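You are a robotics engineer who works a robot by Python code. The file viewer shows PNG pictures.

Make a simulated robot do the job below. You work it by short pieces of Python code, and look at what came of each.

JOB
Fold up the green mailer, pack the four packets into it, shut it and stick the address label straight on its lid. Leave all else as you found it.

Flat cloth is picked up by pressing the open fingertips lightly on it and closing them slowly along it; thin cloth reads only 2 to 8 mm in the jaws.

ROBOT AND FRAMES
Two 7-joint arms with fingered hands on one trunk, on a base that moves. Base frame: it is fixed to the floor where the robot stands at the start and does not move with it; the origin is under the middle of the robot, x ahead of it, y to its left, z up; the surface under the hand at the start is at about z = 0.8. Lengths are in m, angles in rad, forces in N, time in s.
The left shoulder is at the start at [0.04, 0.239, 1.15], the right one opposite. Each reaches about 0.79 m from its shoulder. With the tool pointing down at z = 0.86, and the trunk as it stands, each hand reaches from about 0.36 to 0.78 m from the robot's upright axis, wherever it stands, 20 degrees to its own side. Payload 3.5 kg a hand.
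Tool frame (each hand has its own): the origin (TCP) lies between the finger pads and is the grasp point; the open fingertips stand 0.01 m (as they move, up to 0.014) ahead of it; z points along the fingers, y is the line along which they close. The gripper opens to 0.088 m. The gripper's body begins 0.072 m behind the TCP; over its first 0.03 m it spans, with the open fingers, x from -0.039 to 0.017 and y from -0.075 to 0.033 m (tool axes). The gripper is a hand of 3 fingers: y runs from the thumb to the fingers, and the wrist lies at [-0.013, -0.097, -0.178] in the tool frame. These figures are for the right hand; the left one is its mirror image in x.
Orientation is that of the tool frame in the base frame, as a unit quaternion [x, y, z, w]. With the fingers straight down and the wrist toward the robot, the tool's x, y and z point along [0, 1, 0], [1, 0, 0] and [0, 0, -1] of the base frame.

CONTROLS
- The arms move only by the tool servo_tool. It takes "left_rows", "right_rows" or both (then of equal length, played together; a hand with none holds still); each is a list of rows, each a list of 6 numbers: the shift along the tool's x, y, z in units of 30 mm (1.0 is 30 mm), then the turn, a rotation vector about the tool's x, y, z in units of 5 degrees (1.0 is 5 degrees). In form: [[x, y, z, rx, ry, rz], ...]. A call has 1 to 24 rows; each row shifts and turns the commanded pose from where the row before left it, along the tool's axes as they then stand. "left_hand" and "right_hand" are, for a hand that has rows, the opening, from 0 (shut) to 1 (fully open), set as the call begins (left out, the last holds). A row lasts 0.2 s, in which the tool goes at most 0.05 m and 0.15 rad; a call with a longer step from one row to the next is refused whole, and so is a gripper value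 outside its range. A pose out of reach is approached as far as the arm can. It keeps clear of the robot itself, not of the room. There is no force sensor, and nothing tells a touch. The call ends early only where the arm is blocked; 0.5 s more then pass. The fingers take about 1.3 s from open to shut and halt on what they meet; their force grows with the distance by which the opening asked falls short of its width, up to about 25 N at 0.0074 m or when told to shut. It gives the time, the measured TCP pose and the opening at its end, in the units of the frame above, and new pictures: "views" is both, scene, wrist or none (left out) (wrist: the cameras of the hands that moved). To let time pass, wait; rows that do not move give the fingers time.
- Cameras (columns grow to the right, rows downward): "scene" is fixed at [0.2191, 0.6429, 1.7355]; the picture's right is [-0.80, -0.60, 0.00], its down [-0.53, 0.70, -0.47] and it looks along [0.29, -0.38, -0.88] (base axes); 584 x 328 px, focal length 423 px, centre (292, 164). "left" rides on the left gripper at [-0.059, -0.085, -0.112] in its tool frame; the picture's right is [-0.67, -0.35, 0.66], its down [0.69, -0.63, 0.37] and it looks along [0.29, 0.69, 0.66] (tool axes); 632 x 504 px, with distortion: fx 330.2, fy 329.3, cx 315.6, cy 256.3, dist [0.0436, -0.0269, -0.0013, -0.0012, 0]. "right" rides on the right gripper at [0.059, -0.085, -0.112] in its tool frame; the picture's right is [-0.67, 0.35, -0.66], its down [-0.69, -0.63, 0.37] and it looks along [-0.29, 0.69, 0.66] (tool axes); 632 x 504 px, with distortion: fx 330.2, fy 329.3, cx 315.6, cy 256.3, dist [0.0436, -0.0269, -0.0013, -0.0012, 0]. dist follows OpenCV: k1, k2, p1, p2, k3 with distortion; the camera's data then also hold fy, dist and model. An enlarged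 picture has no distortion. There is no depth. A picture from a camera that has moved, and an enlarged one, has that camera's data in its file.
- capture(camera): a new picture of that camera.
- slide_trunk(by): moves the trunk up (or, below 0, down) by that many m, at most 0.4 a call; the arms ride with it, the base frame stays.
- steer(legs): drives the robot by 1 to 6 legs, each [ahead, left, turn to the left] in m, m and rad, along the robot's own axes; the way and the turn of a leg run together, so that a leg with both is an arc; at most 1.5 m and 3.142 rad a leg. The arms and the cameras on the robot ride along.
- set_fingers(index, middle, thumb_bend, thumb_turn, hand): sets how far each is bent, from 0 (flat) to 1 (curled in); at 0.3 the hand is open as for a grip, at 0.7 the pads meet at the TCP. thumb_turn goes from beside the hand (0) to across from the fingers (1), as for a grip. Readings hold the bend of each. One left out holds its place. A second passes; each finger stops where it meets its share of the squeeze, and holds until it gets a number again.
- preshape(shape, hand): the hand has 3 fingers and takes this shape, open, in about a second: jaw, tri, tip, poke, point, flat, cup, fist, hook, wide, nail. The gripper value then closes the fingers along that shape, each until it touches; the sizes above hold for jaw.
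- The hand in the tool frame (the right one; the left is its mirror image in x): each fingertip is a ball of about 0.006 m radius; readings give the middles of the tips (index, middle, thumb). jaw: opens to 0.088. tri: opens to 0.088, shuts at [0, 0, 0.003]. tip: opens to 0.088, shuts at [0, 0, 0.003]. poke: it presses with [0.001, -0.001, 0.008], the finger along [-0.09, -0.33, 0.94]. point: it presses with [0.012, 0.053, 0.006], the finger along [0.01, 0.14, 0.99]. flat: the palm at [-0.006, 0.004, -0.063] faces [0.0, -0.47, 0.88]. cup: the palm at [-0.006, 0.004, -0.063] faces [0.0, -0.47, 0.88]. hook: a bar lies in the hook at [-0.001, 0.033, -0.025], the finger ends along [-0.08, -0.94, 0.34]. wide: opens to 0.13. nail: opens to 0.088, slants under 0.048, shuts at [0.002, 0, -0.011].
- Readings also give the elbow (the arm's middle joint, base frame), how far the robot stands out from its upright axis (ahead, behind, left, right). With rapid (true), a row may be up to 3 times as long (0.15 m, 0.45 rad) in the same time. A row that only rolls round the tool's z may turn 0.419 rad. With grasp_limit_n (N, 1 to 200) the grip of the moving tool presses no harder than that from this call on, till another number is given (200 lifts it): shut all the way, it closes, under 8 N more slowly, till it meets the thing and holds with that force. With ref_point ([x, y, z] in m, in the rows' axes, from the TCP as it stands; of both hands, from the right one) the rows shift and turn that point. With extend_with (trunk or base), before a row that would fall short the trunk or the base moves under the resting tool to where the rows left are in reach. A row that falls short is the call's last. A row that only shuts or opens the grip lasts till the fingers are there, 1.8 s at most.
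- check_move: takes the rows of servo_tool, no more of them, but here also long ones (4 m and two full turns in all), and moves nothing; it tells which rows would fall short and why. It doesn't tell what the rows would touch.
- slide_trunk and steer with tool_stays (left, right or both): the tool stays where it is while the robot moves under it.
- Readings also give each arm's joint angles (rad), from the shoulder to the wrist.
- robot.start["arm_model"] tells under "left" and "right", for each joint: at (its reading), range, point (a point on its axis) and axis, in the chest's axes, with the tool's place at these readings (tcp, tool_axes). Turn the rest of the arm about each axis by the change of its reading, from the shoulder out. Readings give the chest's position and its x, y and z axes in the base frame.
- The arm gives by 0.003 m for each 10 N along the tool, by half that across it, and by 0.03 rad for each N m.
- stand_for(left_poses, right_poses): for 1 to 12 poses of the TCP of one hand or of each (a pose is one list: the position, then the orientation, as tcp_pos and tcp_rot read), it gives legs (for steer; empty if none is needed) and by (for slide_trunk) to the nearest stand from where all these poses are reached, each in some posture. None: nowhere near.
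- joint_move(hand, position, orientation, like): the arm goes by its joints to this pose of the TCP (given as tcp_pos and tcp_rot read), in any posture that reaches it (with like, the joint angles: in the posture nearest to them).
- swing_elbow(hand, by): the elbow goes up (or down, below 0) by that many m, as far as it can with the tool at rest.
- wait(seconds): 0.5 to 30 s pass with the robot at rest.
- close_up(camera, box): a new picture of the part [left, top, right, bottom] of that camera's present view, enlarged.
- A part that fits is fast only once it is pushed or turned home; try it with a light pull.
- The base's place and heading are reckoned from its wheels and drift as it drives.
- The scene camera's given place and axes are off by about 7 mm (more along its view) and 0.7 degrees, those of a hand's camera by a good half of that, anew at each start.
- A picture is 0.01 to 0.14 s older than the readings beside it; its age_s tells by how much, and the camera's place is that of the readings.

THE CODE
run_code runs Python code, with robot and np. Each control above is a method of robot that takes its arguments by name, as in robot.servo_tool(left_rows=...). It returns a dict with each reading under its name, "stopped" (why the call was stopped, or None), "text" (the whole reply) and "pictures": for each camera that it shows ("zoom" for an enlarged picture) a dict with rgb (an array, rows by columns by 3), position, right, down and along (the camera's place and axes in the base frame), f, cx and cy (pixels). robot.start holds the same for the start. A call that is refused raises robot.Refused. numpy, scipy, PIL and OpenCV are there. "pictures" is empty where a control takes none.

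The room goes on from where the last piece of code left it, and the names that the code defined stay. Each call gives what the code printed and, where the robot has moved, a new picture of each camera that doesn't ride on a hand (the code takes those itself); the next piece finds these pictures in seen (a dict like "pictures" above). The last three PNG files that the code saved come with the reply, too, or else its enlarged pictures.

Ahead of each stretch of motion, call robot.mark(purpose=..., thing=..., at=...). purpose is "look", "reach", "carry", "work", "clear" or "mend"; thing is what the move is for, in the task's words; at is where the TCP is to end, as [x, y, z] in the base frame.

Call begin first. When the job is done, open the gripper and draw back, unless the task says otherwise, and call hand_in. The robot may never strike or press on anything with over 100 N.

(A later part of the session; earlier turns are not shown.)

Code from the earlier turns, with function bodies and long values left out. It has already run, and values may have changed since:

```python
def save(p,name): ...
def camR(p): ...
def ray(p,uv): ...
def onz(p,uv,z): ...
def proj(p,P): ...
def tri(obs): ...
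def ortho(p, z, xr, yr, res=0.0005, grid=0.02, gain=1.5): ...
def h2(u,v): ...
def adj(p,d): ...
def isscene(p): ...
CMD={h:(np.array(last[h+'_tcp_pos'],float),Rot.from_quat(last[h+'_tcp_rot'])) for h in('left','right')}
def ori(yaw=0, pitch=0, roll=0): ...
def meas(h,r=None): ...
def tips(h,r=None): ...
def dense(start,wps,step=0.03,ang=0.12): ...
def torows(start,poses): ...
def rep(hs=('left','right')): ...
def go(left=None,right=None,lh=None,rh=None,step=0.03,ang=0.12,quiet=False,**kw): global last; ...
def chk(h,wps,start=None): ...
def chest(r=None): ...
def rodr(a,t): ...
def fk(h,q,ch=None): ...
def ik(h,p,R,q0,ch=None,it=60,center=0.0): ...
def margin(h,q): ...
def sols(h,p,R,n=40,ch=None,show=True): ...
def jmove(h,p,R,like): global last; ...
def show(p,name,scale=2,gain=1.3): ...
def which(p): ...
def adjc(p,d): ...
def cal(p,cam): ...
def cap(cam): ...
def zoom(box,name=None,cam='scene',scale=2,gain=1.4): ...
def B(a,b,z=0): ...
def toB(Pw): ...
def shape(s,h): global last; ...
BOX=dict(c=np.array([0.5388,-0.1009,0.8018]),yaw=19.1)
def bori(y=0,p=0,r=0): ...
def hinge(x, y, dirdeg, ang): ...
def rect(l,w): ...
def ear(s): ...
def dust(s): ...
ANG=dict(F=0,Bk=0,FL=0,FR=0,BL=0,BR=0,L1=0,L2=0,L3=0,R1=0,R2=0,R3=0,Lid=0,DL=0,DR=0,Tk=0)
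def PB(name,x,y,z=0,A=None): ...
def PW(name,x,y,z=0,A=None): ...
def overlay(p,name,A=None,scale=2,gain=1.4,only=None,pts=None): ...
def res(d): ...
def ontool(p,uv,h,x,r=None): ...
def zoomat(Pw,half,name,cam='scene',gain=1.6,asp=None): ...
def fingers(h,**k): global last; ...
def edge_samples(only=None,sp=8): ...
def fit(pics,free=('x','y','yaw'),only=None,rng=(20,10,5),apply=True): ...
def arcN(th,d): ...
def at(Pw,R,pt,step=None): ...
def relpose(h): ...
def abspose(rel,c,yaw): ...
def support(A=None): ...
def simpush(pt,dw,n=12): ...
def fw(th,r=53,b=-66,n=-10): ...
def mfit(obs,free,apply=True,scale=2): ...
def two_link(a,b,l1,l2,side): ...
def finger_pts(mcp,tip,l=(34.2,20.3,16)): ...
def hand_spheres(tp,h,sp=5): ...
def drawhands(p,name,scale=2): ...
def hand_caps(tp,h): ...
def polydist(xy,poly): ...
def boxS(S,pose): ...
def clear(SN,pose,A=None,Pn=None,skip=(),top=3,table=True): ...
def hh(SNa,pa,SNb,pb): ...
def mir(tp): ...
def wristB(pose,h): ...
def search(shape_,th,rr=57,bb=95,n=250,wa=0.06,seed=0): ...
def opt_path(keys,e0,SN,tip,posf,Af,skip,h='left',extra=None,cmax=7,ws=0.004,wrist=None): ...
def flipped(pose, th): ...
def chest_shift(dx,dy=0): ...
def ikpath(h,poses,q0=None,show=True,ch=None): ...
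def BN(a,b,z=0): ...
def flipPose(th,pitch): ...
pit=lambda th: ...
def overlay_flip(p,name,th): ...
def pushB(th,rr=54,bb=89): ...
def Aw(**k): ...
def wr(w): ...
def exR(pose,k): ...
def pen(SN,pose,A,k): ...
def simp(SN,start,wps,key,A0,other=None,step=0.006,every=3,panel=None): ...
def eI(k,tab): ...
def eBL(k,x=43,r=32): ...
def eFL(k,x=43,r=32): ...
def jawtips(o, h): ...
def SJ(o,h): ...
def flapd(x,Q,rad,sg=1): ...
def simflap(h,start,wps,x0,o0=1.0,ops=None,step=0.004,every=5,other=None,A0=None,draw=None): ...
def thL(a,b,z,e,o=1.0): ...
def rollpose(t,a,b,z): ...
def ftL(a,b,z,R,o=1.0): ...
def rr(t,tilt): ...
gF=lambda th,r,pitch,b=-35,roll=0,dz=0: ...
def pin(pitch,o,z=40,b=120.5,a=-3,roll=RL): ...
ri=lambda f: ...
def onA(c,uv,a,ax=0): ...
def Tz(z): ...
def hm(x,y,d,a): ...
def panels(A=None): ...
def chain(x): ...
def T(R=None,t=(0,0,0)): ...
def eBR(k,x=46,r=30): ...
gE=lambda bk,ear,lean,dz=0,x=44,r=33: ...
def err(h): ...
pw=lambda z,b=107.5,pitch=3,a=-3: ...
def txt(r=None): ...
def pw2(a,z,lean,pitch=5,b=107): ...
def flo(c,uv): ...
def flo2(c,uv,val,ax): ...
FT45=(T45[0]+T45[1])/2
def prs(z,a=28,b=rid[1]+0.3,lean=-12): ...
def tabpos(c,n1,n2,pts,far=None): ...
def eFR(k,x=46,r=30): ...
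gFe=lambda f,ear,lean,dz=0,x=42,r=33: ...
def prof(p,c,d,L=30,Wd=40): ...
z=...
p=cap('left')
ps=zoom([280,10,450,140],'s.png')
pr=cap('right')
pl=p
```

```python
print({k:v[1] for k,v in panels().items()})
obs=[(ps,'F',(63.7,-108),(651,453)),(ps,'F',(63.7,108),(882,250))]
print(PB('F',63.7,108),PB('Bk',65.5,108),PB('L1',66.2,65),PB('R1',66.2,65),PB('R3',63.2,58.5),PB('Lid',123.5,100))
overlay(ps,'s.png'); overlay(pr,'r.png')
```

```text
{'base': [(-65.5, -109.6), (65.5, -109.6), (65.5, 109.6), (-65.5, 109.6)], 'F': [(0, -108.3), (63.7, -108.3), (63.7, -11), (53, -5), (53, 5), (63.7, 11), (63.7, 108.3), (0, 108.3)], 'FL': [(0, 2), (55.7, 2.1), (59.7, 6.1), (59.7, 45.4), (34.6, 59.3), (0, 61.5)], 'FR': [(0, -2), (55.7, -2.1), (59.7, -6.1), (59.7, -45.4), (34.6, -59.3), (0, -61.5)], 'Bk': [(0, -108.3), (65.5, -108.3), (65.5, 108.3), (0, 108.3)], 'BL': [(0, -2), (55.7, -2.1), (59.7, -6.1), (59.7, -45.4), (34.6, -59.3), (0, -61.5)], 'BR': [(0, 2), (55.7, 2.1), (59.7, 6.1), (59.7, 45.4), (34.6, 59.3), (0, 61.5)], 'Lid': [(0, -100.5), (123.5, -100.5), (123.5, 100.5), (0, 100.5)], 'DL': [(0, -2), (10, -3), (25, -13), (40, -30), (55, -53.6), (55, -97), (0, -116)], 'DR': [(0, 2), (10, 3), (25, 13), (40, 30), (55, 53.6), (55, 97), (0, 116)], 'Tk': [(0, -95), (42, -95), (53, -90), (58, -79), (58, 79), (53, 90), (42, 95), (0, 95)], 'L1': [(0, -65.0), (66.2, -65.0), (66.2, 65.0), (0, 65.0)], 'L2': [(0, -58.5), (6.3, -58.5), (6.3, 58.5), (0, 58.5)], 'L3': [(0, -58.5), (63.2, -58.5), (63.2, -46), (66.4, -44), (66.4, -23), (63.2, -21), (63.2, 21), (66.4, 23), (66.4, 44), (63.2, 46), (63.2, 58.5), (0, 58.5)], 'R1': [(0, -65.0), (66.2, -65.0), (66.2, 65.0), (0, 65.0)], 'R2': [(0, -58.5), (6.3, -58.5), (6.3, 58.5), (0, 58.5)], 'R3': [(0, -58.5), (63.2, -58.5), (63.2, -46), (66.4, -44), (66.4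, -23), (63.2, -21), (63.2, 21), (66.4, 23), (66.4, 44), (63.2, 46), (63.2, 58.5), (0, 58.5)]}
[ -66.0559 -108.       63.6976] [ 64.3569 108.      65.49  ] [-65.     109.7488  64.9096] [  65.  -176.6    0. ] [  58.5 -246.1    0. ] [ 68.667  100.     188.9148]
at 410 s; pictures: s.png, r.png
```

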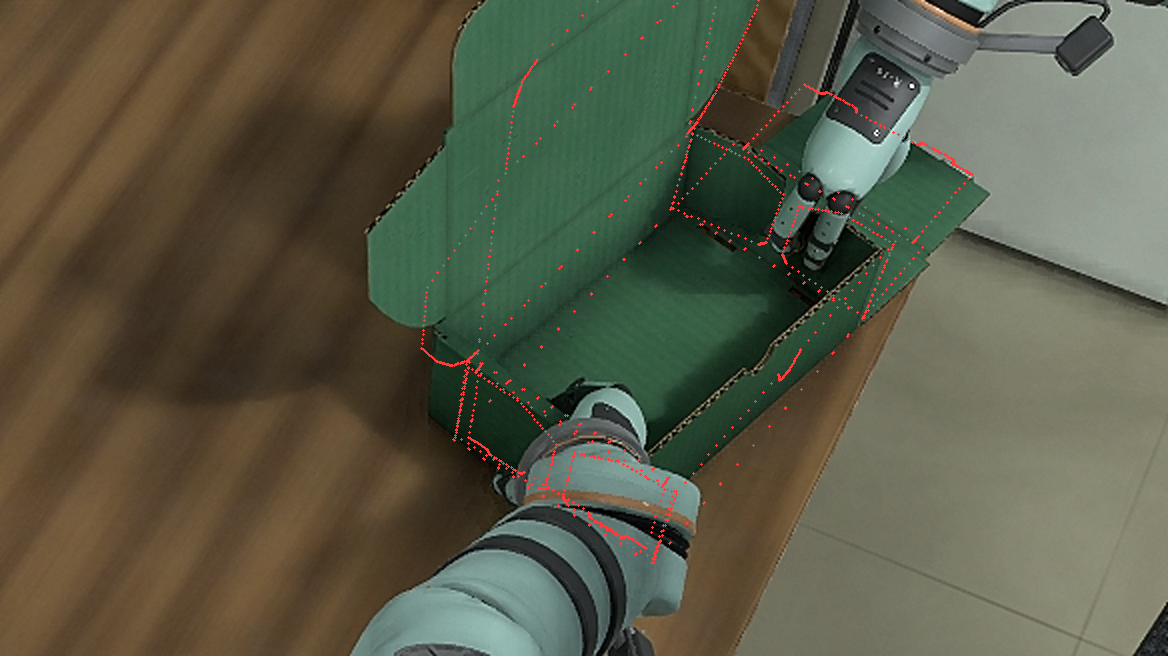

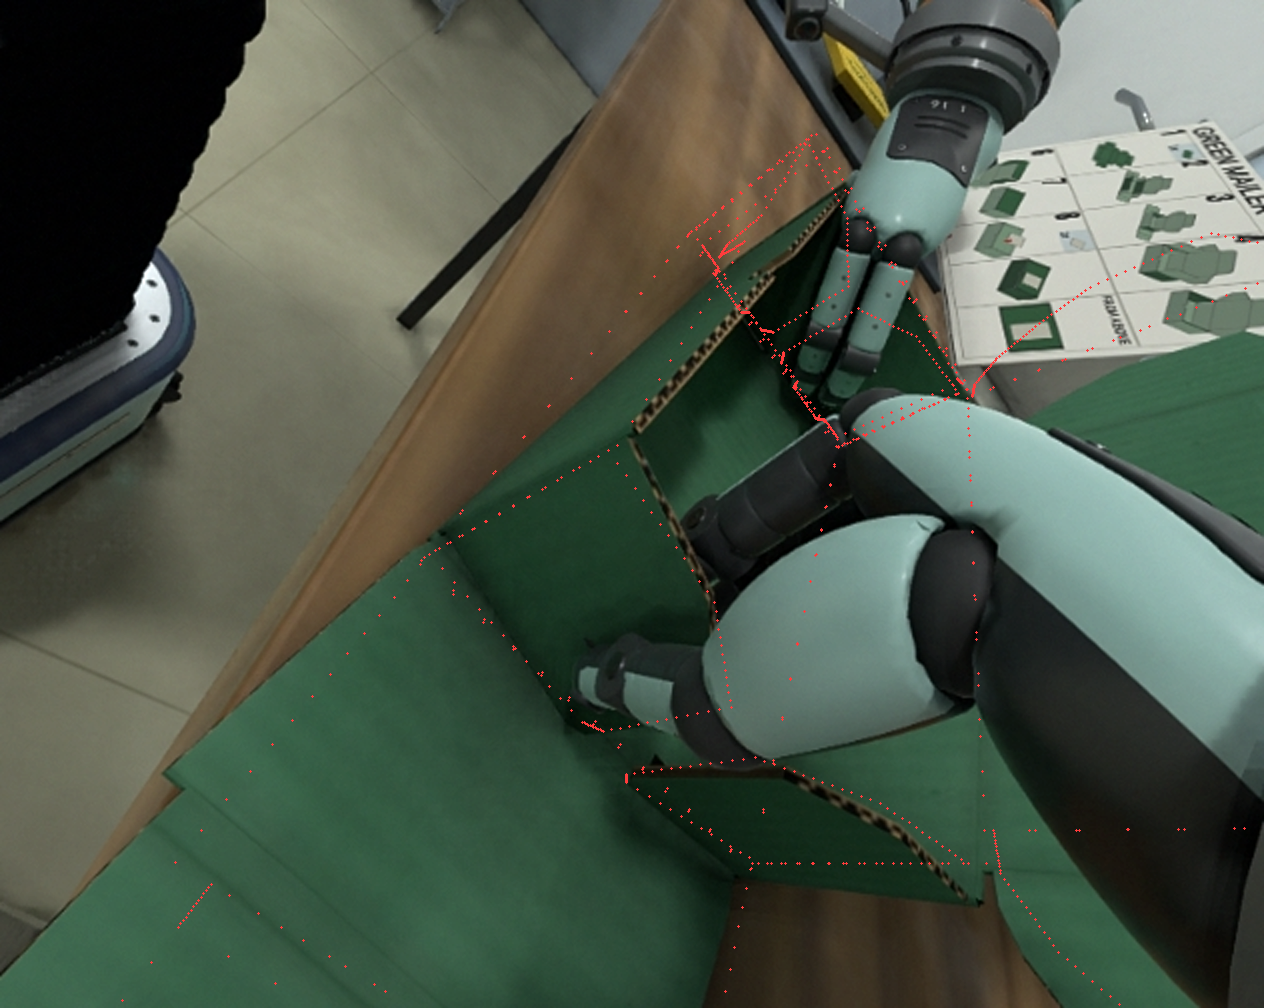

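```python
obs=[(ps,'R3',(63.2,-58.5),(989,194)),(ps,'R1',(66.2,-65),(929,264)),(pr,'R1',(66.2,-65),(165,773)),(pr,'R1',(0,-65),(430,540)),
 (pr,'F',(63.7,108.3,-1.3),(637,431)),(ps,'F',(63.7,108.3,-1.3),(882,250)),(pl,'F',(63.7,108.3,-2.7),(384,42)),(pl,'F',(63.7,-108.3,-2.7),(403,436)),(pl,'F',(0,-108.3,-2.7),(800,424)),(pl,'F',(0,108.3,-2.7),(562,58)),
 (pr,'BR',(0,61.5,-2.7),(980,904)),(pr,'BR',(0,2,-2.7),(735,877)),(ps,'BR',(0,61.5,-1.3),(695,123)),(ps,'Bk',(0,-108.3),(684,207)),
 (pr,'BR',(59.7,45.4,-2.7),(783,778)),(pr,'BR',(59.7,6.1,-2.7),(632,778)),
 (ps,'L1',(0,-65,-1.3),(429,415)),(ps,'L1',(66.2,-65,-1.3),(432,338))]
print(PB('R3',63.2,-58.5),PB('F',63.7,108.3),PB('Bk',0,-108.3),PB('L1',0,-65),PB('BR',0,61.5))
mfit(obs,['x','y','yaw','F','Bk','BR','L1'])
overlay(ps,'s.png'); overlay(pr,'r.png'); overlay(pl,'l.png')
print(BOX)
```

```text
[ -58.5 -246.1    0. ] [ -66.0559 -108.3      63.6976] [  65.5 -108.3    0. ] [ 65.     109.1001  -1.2873] [  64.4267 -108.3      61.4906]
{'x': 10.0, 'y': 0.2, 'yaw': -6.4, 'F': 94.1, 'Bk': 85.3, 'BR': 80.0, 'L1': 86.1} res mm 3.8
{'c': array([ 0.4856, -0.1168,  0.8018]), 'yaw': -8.52295323618992}
at 410 s; pictures: s.png, r.png, l.png
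```

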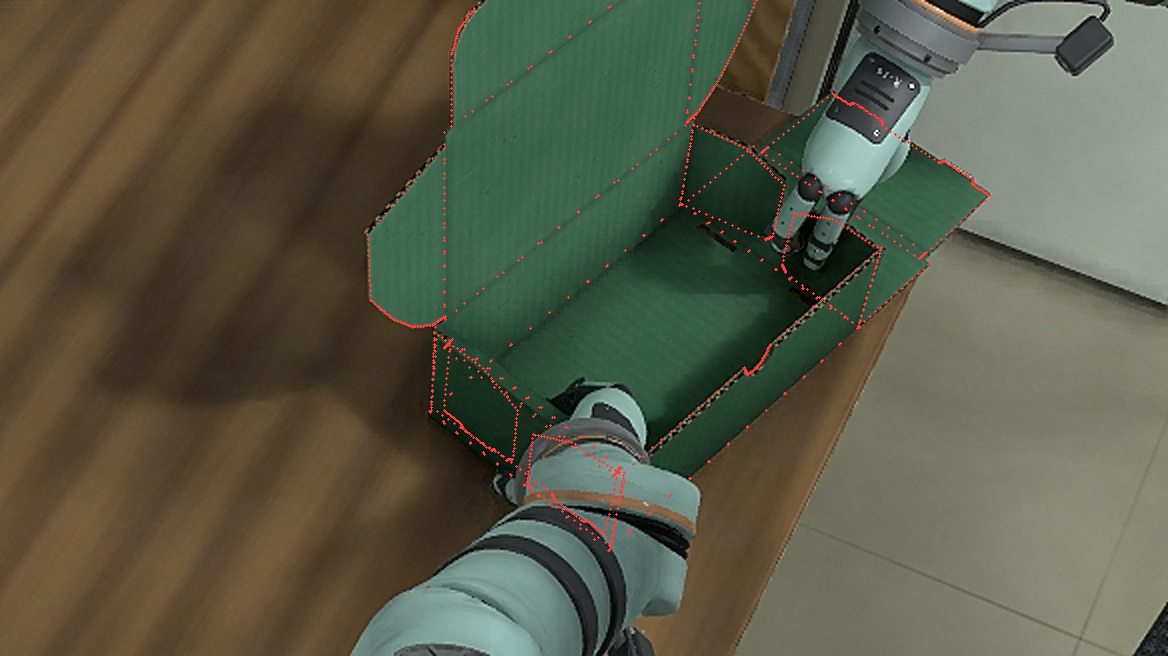

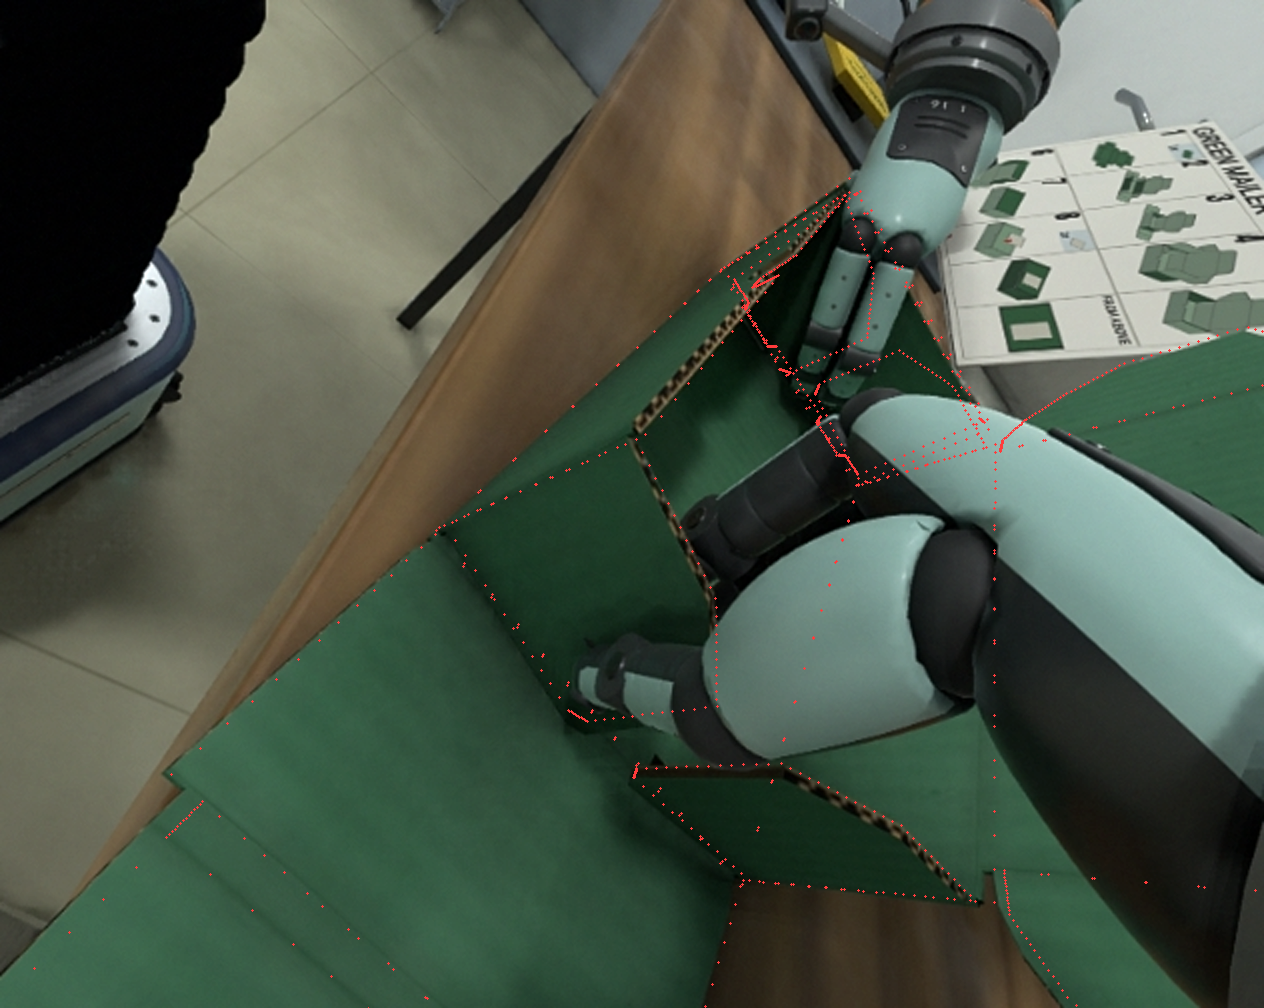

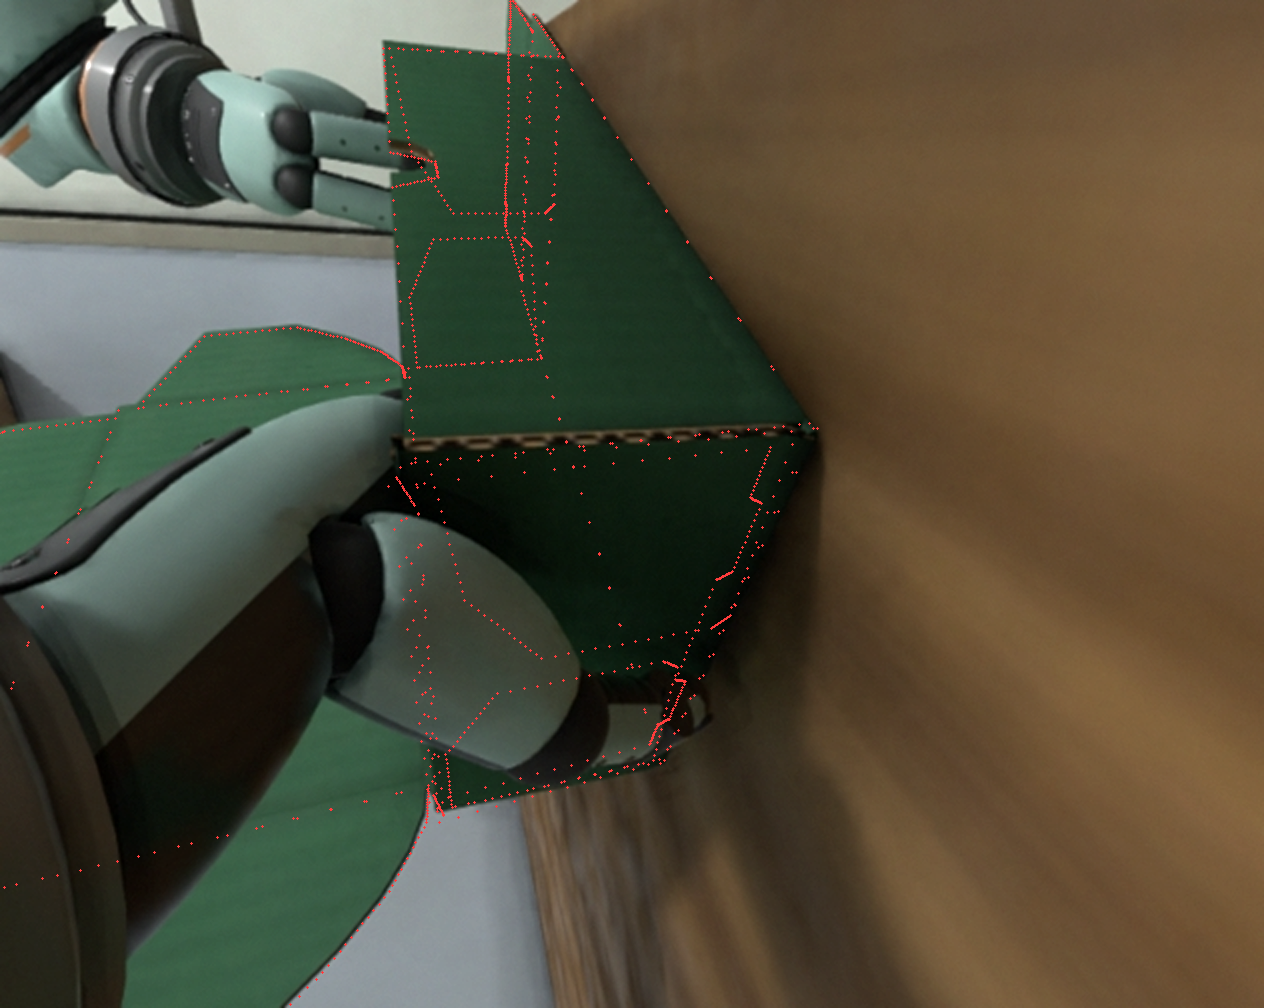

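```python
ANG.update(L1=89.5,F=92)
print(toB(meas('left')[0]),toB(meas('right')[0]),FT45, PB('L3',0,28,-1.35),PB('L2',6.3,28,-1.35))
p0,R0r=CMD['right']
wps=[(p0+[0,0,0.012],R0r),(p0+[0.004,0.01,0.062],R0r),prs(100,a=15,b=20),prs(92,a=28,b=95),prs(79,a=28,b=105)]
for pose in dense(CMD['right'],wps,0.015,0.1)+[prs(74,28,105)]:
    print(toB(pose[0]).round(0),clear(SJ(0.45,'right'),pose,top=2),hh(SJ(0.45,'right'),pose,SJ(0.1,'left'),meas('left')))
chk('right',wps)
```

```text
[ -1.6595 108.4064  15.9   ] [ -20.7761 -112.8705   30.1   ] [-0.002   0.0258  0.0057] [-28.     104.9193  66.7924] [-28.     104.9843  66.8396]
[ -20. -115.   40.] [(15.4, 'idx3', 'FR'), (25.1, 'idx1', 'F')] (144.7, 'mid1', 'idx1')
[ -20. -113.   53.] [(15.6, 'th2', 'FR'), (24.8, 'th2', 'BR')] (144.1, 'mid2', 'idx1')
[ -19. -110.   65.] [(15.2, 'th2', 'FR'), (24.8, 'th2', 'BR')] (144.0, 'mid2', 'idx1')
[ -19. -108.   78.] [(19.9, 'th2', 'FR'), (29.3, 'th2', 'BR')] (144.9, 'mid2', 'idx1')
[ -18. -105.   90.] [(27.7, 'th2', 'FR'), (37.1, 'idx3', 'F')] (145.3, 'mid2', 'mid1')
[-14. -91.  92.] [(27.5, 'th2', 'FR'), (35.5, 'th2', 'BR')] (131.8, 'idx2', 'mid1')
[ -9. -77.  95.] [(32.3, 'th2', 'FR'), (38.4, 'th2', 'BR')] (118.3, 'idx2', 'mid1')
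[ -5. -62.  97.] [(41.1, 'th2', 'FR'), (44.7, 'th2', 'BR')] (105.3, 'idx2', 'mid1')
[ -1. -48.  99.] [(52.4, 'th2', 'FR'), (53.3, 'th2', 'BR')] (92.9, 'idx2', 'mid1')
[  3. -34. 101.] [(55.8, 'mid3', 'Lid'), (60.0, 'mid3', 'Bk')] (81.1, 'idx2', 'mid1')
[  8. -20. 103.] [(51.4, 'mid3', 'Lid'), (57.0, 'mid3', 'Bk')] (70.5, 'idx2', 'mid1')
[ 12.  -6. 105.] [(47.0, 'mid3', 'Lid'), (54.4, 'mid3', 'Bk')] (61.4, 'idx2', 'mid1')
[ 14.   7. 104.] [(44.7, 'mid3', 'Lid'), (51.9, 'mid3', 'Bk')] (52.5, 'idx2', 'mid1')
[ 16.  19. 103.] [(42.4, 'mid3', 'Lid'), (49.4, 'mid3', 'Bk')] (45.1, 'idx2', 'mid1')
[ 18.  32. 101.] [(40.0, 'mid3', 'Lid'), (46.8, 'mid3', 'Bk')] (38.6, 'idx3', 'mid1')
[ 21.  44. 100.] [(36.9, 'idx3', 'L3'), (37.6, 'idx3', 'L2')] (33.9, 'idx3', 'mid1')
[23. 57. 99.] [(27.0, 'idx3', 'L3'), (27.2, 'idx3', 'L2')] (32.3, 'idx3', 'mid1')
[25. 69. 97.] [(19.0, 'idx3', 'L2'), (19.5, 'idx3', 'L3')] (33.5, 'idx3', 'palm')
[25. 74. 91.] [(11.1, 'idx3', 'L2'), (11.9, 'idx3', 'L3')] (32.2, 'idx3', 'mid1')
[25. 79. 84.] [(3.7, 'idx3', 'L2'), (5.1, 'idx3', 'L3')] (31.1, 'idx3', 'mid1')
[25. 79. 79.] [(-1.3, 'idx3', 'L2'), (0.1, 'idx3', 'L3')] (28.9, 'idx3', 'mid1')
every row is in reach
right fingertips at the last pose, as now bent (base frame): [[0.519, -0.037, 0.882], [0.534, -0.042, 0.886], [0.522, -0.048, 0.885]]
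at 410 s; pictures: scene
```

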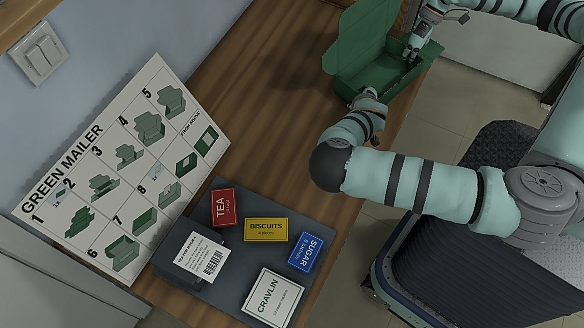

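```python
robot.mark(purpose='reach',thing='top of the left side wall of the mailer',at=[float(v) for v in wps[-1][0]])
pL,RL_=CMD['left']
go(left=[(pL+[0,0,0.003],RL_)],right=[(p0+[0,0,0.001],R0r),(p0+[0,0,0.002],R0r)],rh=0.45,quiet=True)
go(right=wps,step=0.03,quiet=True)
go(left=[CMD['left']]*3,lh=0.13)
rep()
pr=cap('right'); show(pr,'r.png',gain=1.8)
za=zoomat(B(-34,103,0),35,'a.png','right',gain=4.0)
zb=zoomat(B(34,103,0),35,'b.png','right',gain=4.0)
```

```text
left tcp [ 0.5003 -0.0092  0.8191] err mm [-1.3 -0.3  5.5] ang [0.2 1.1 0.2] w 0.0135 bend [0.66, 0.64, 0.64, 1.0]
left tcp [ 0.5003 -0.0092  0.8191] err mm [-1.3 -0.3  5.5] ang [0.2 1.1 0.2] w 0.0135 bend [0.66, 0.64, 0.64, 1.0]
right tcp [ 0.5213 -0.0406  0.8884] err mm [-0.6  1.6  2.4] ang [0.1 0.3 0.1] w 0.0381 bend [0.52, 0.52, 0.54, 1.0]
at 415 s; pictures: scene, r.png, a.png, b.png
```

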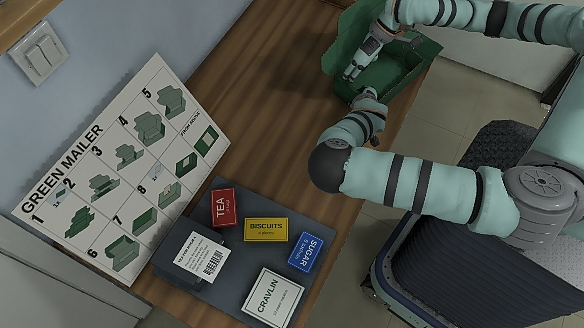

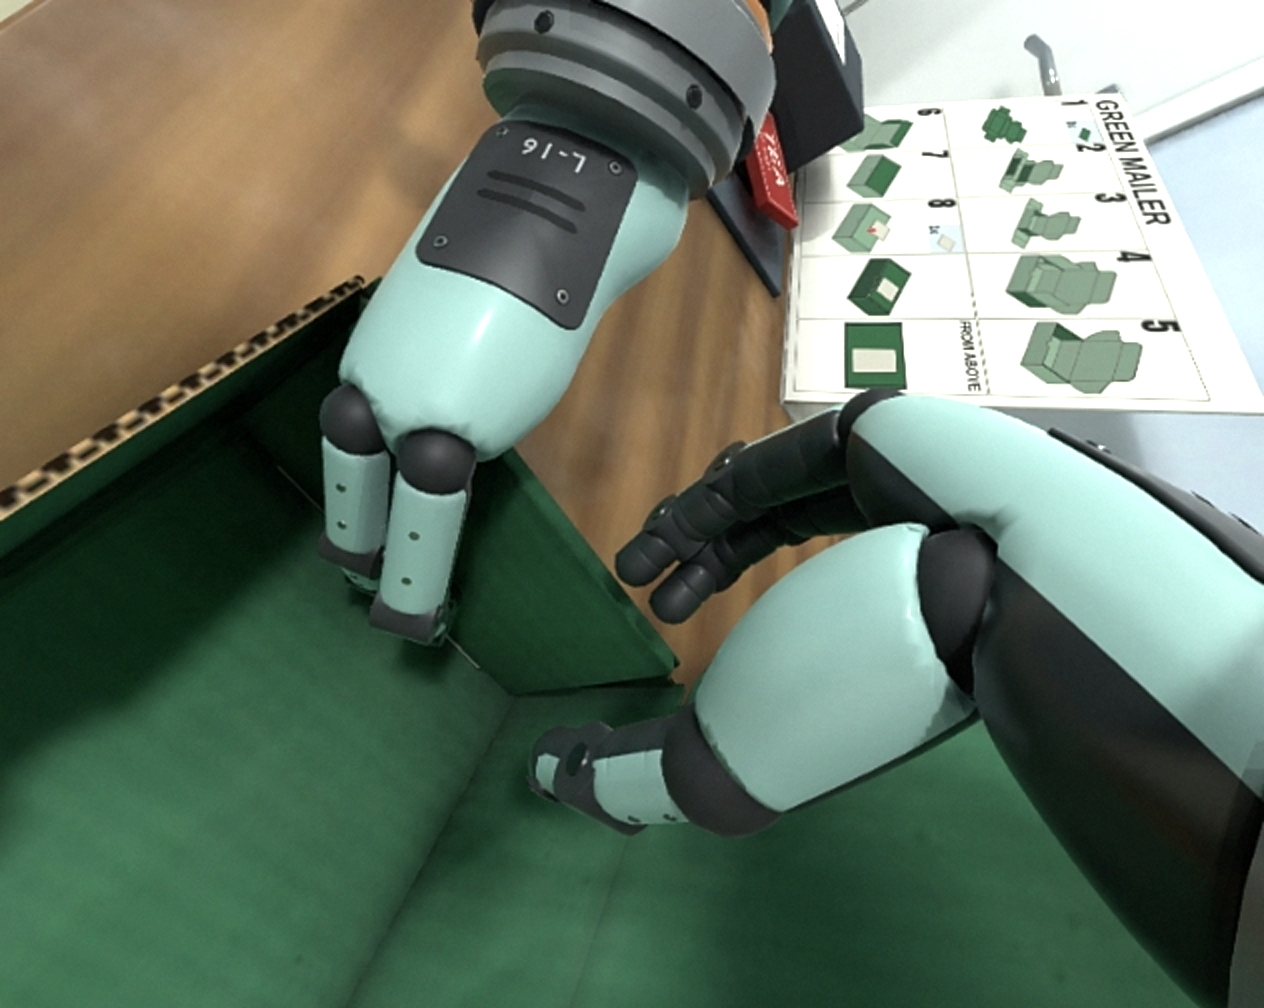

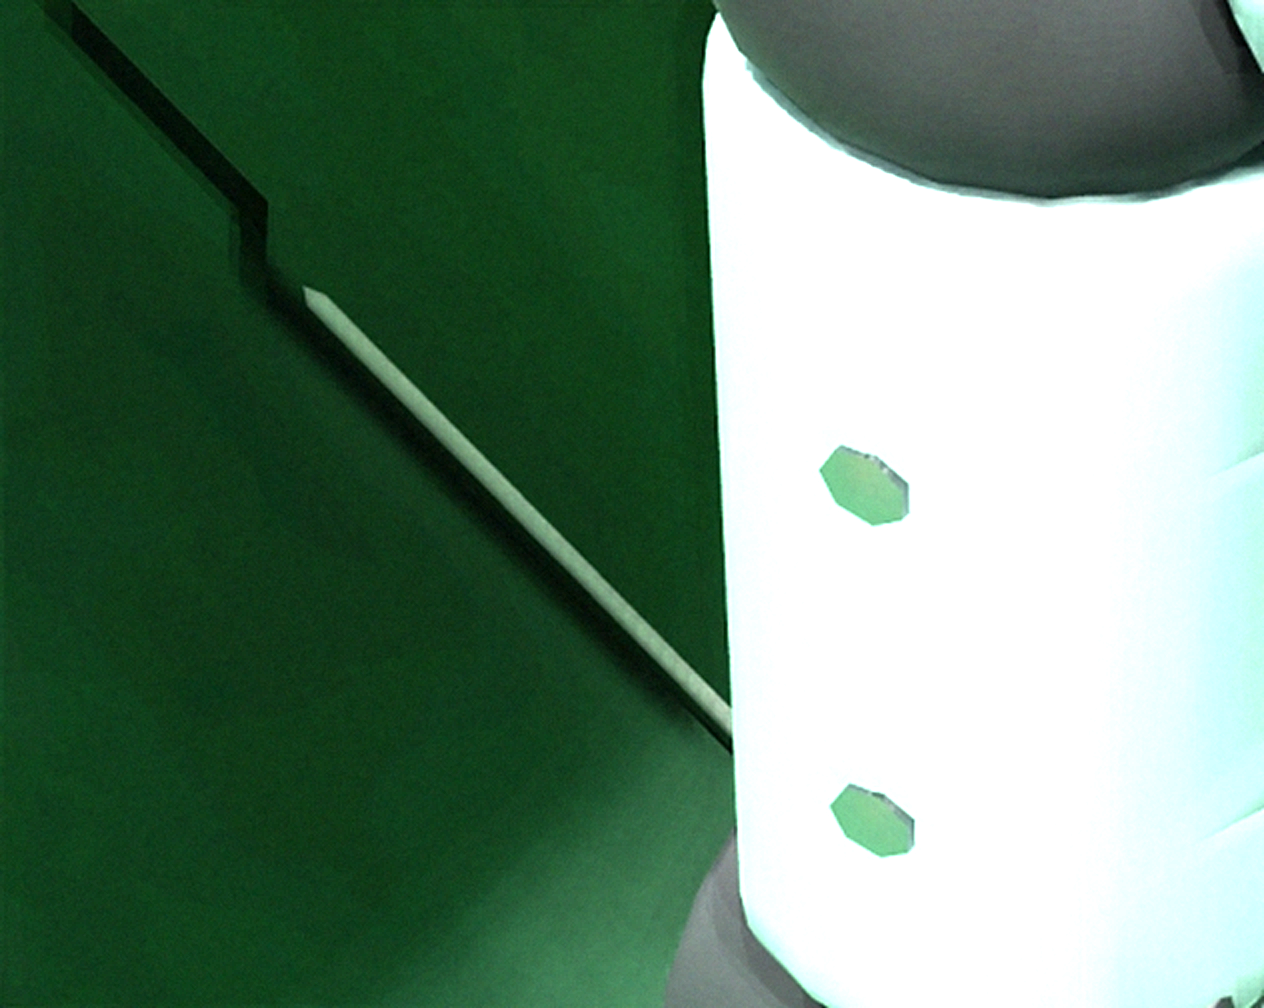

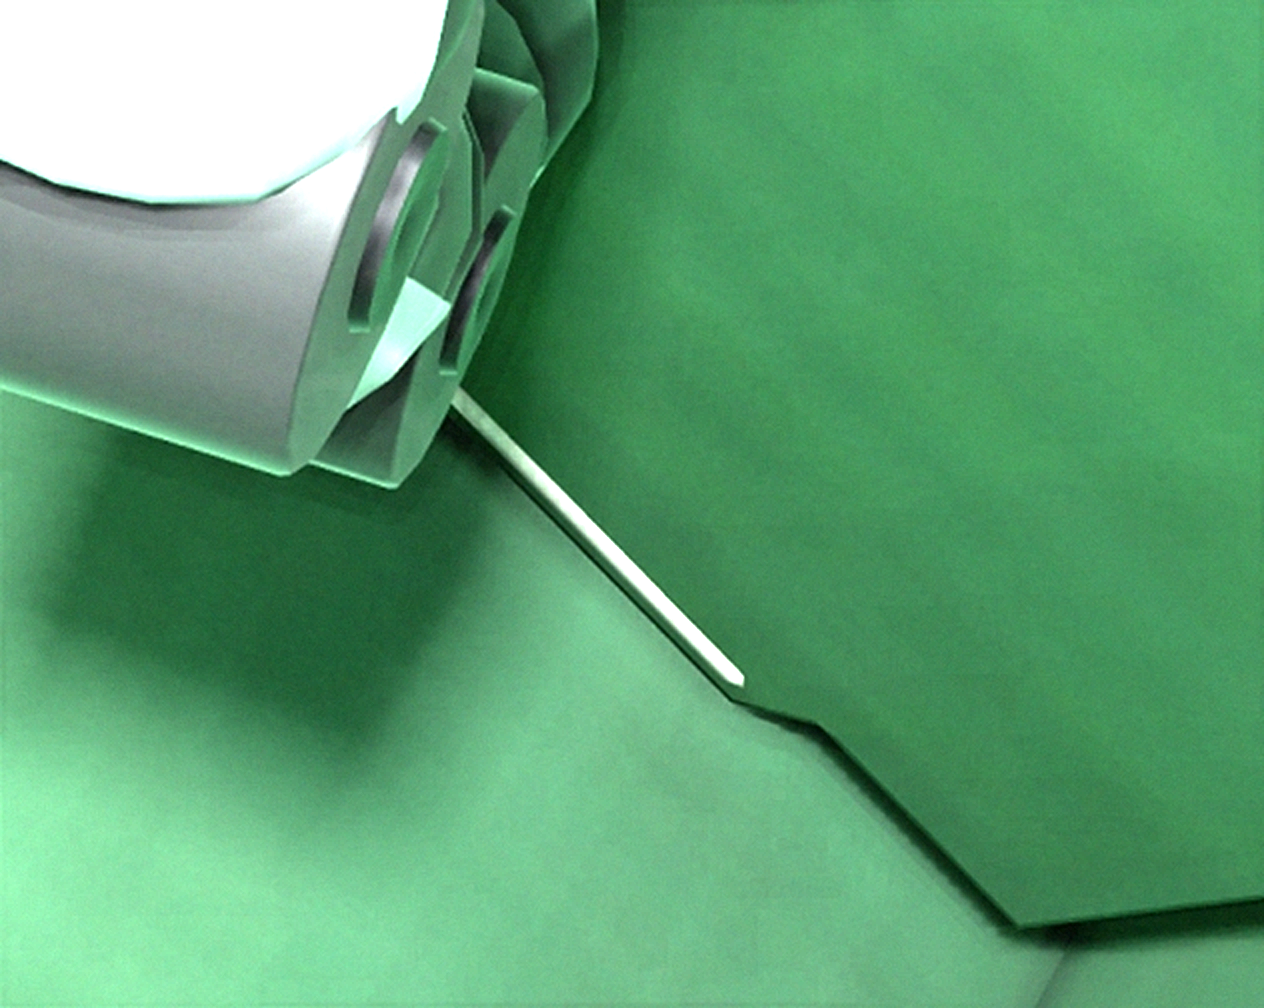

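```python
robot.mark(purpose='work',thing='left inner wall of the mailer: press out against the ears',at=[float(v) for v in CMD['left'][0]])
go(left=[CMD['left']]*2,lh=0.0,grasp_limit_n=3)
def tabs(hw=22):
    za=zoomat(B(-42,103,0),hw,'a.png','right',gain=5.0)
    zb=zoomat(B(44,103,0),hw,'b.png','right',gain=4.0)
    return za,zb
za,zb=tabs()
pr=cap('right'); show(pr,'r.png',gain=1.8)
```

```text
left tcp [ 0.5002 -0.0092  0.8192] err mm [-1.4 -0.3  5.6] ang [0.2 1.1 0.2] w 0.012 bend [0.65, 0.64, 0.65, 1.0]
at 416 s; pictures: scene, a.png, b.png, r.png
```

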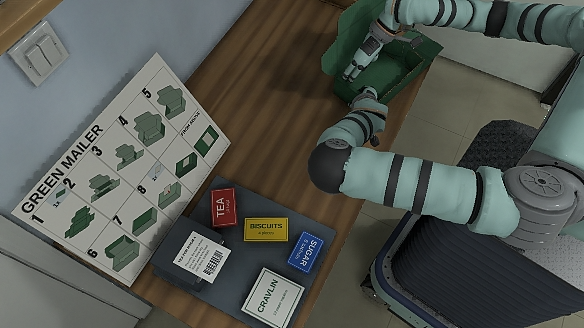

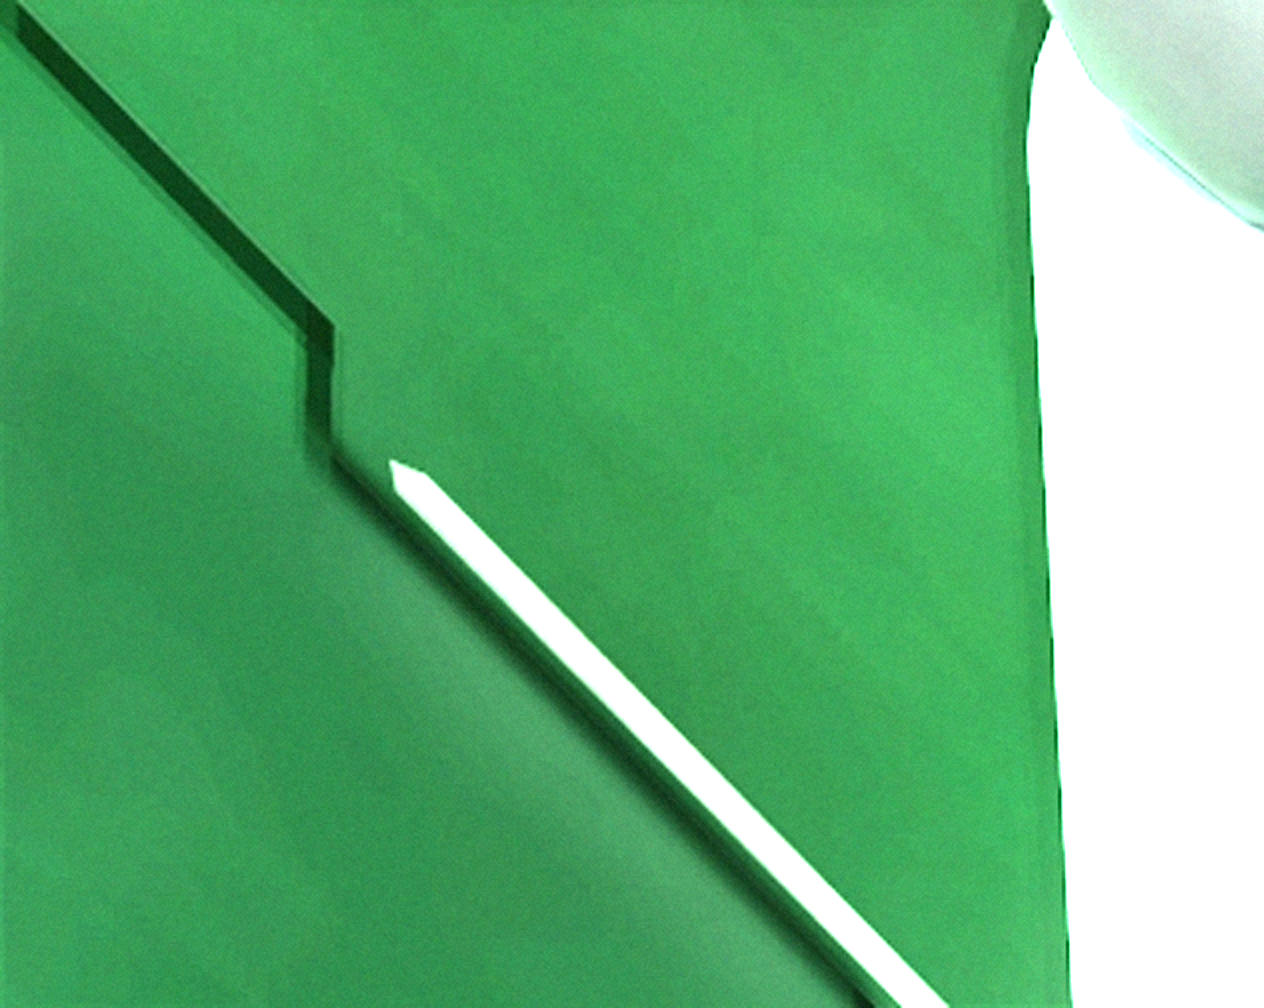

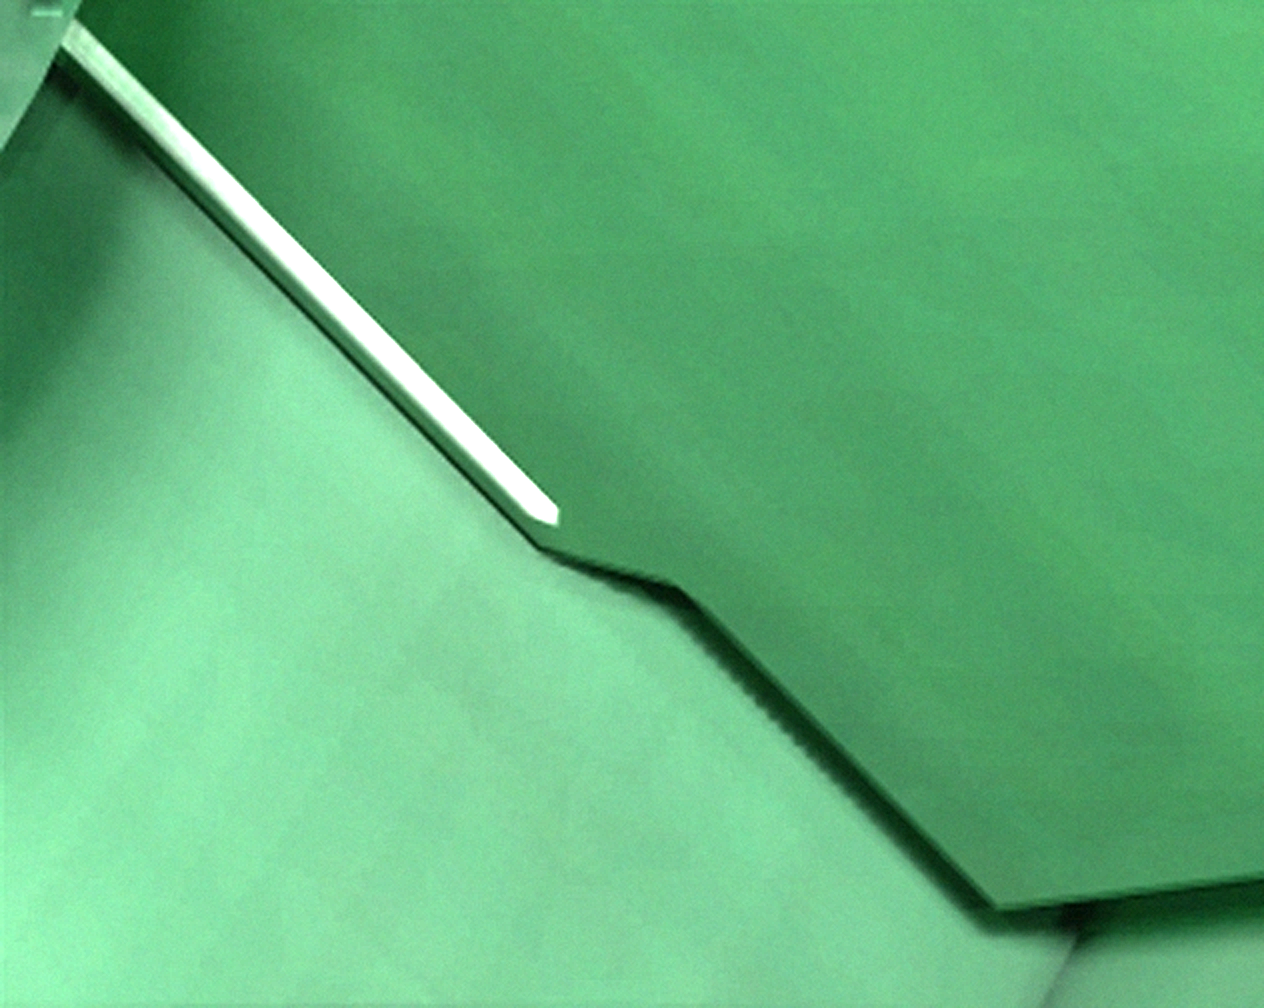

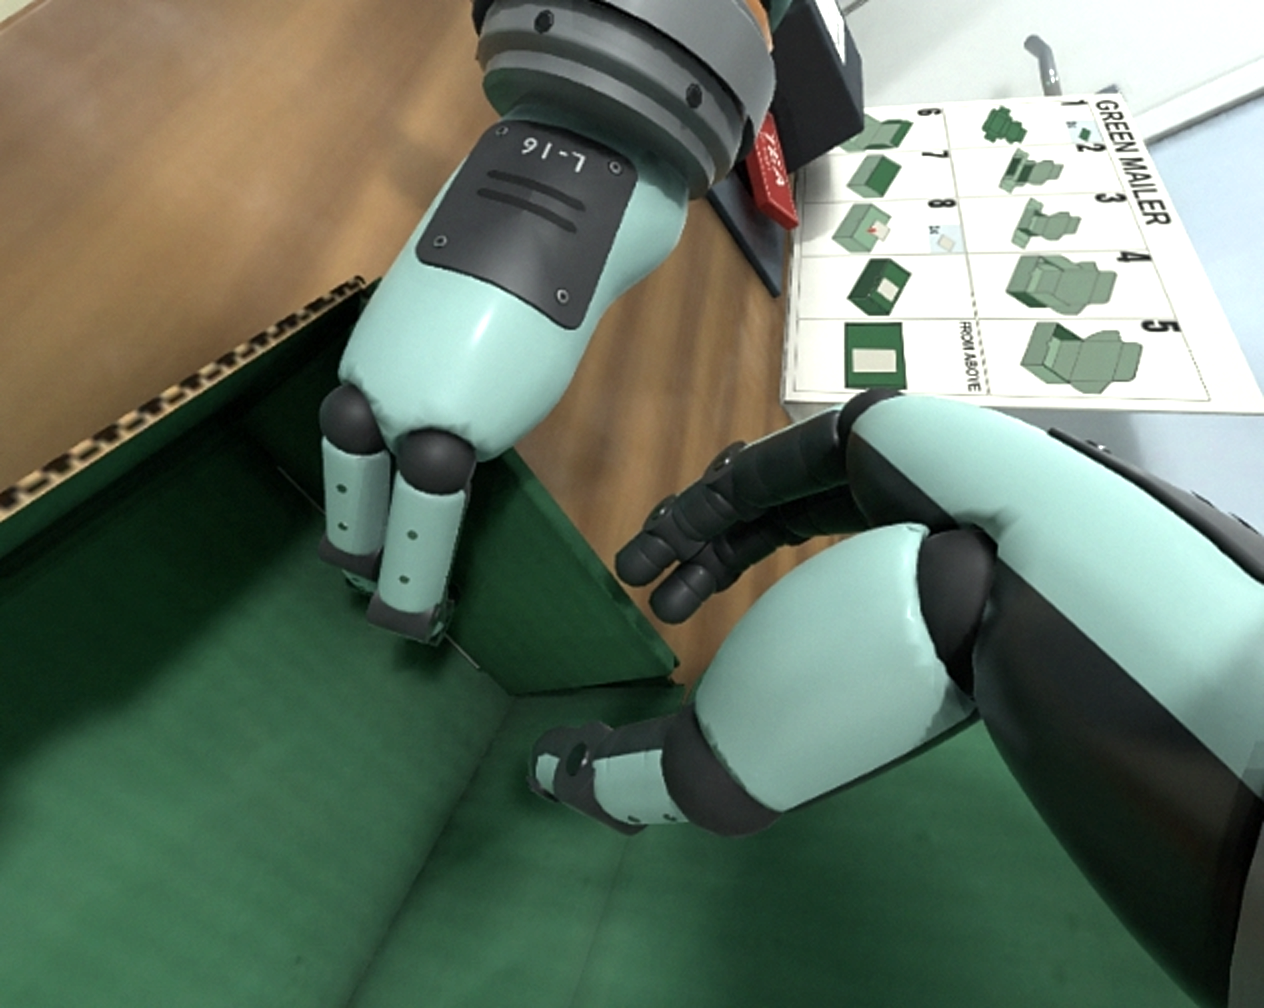

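```python
go(left=[CMD['left']]*3,lh=0.085,grasp_limit_n=15)
za,zb=tabs()
```

```text
left tcp [ 0.5002 -0.0087  0.8188] err mm [-1.4  0.2  5.2] ang [0.3 1.1 0.2] w 0.0101 bend [0.69, 0.66, 0.67, 1.0]
at 418 s; pictures: scene, a.png, b.png
```

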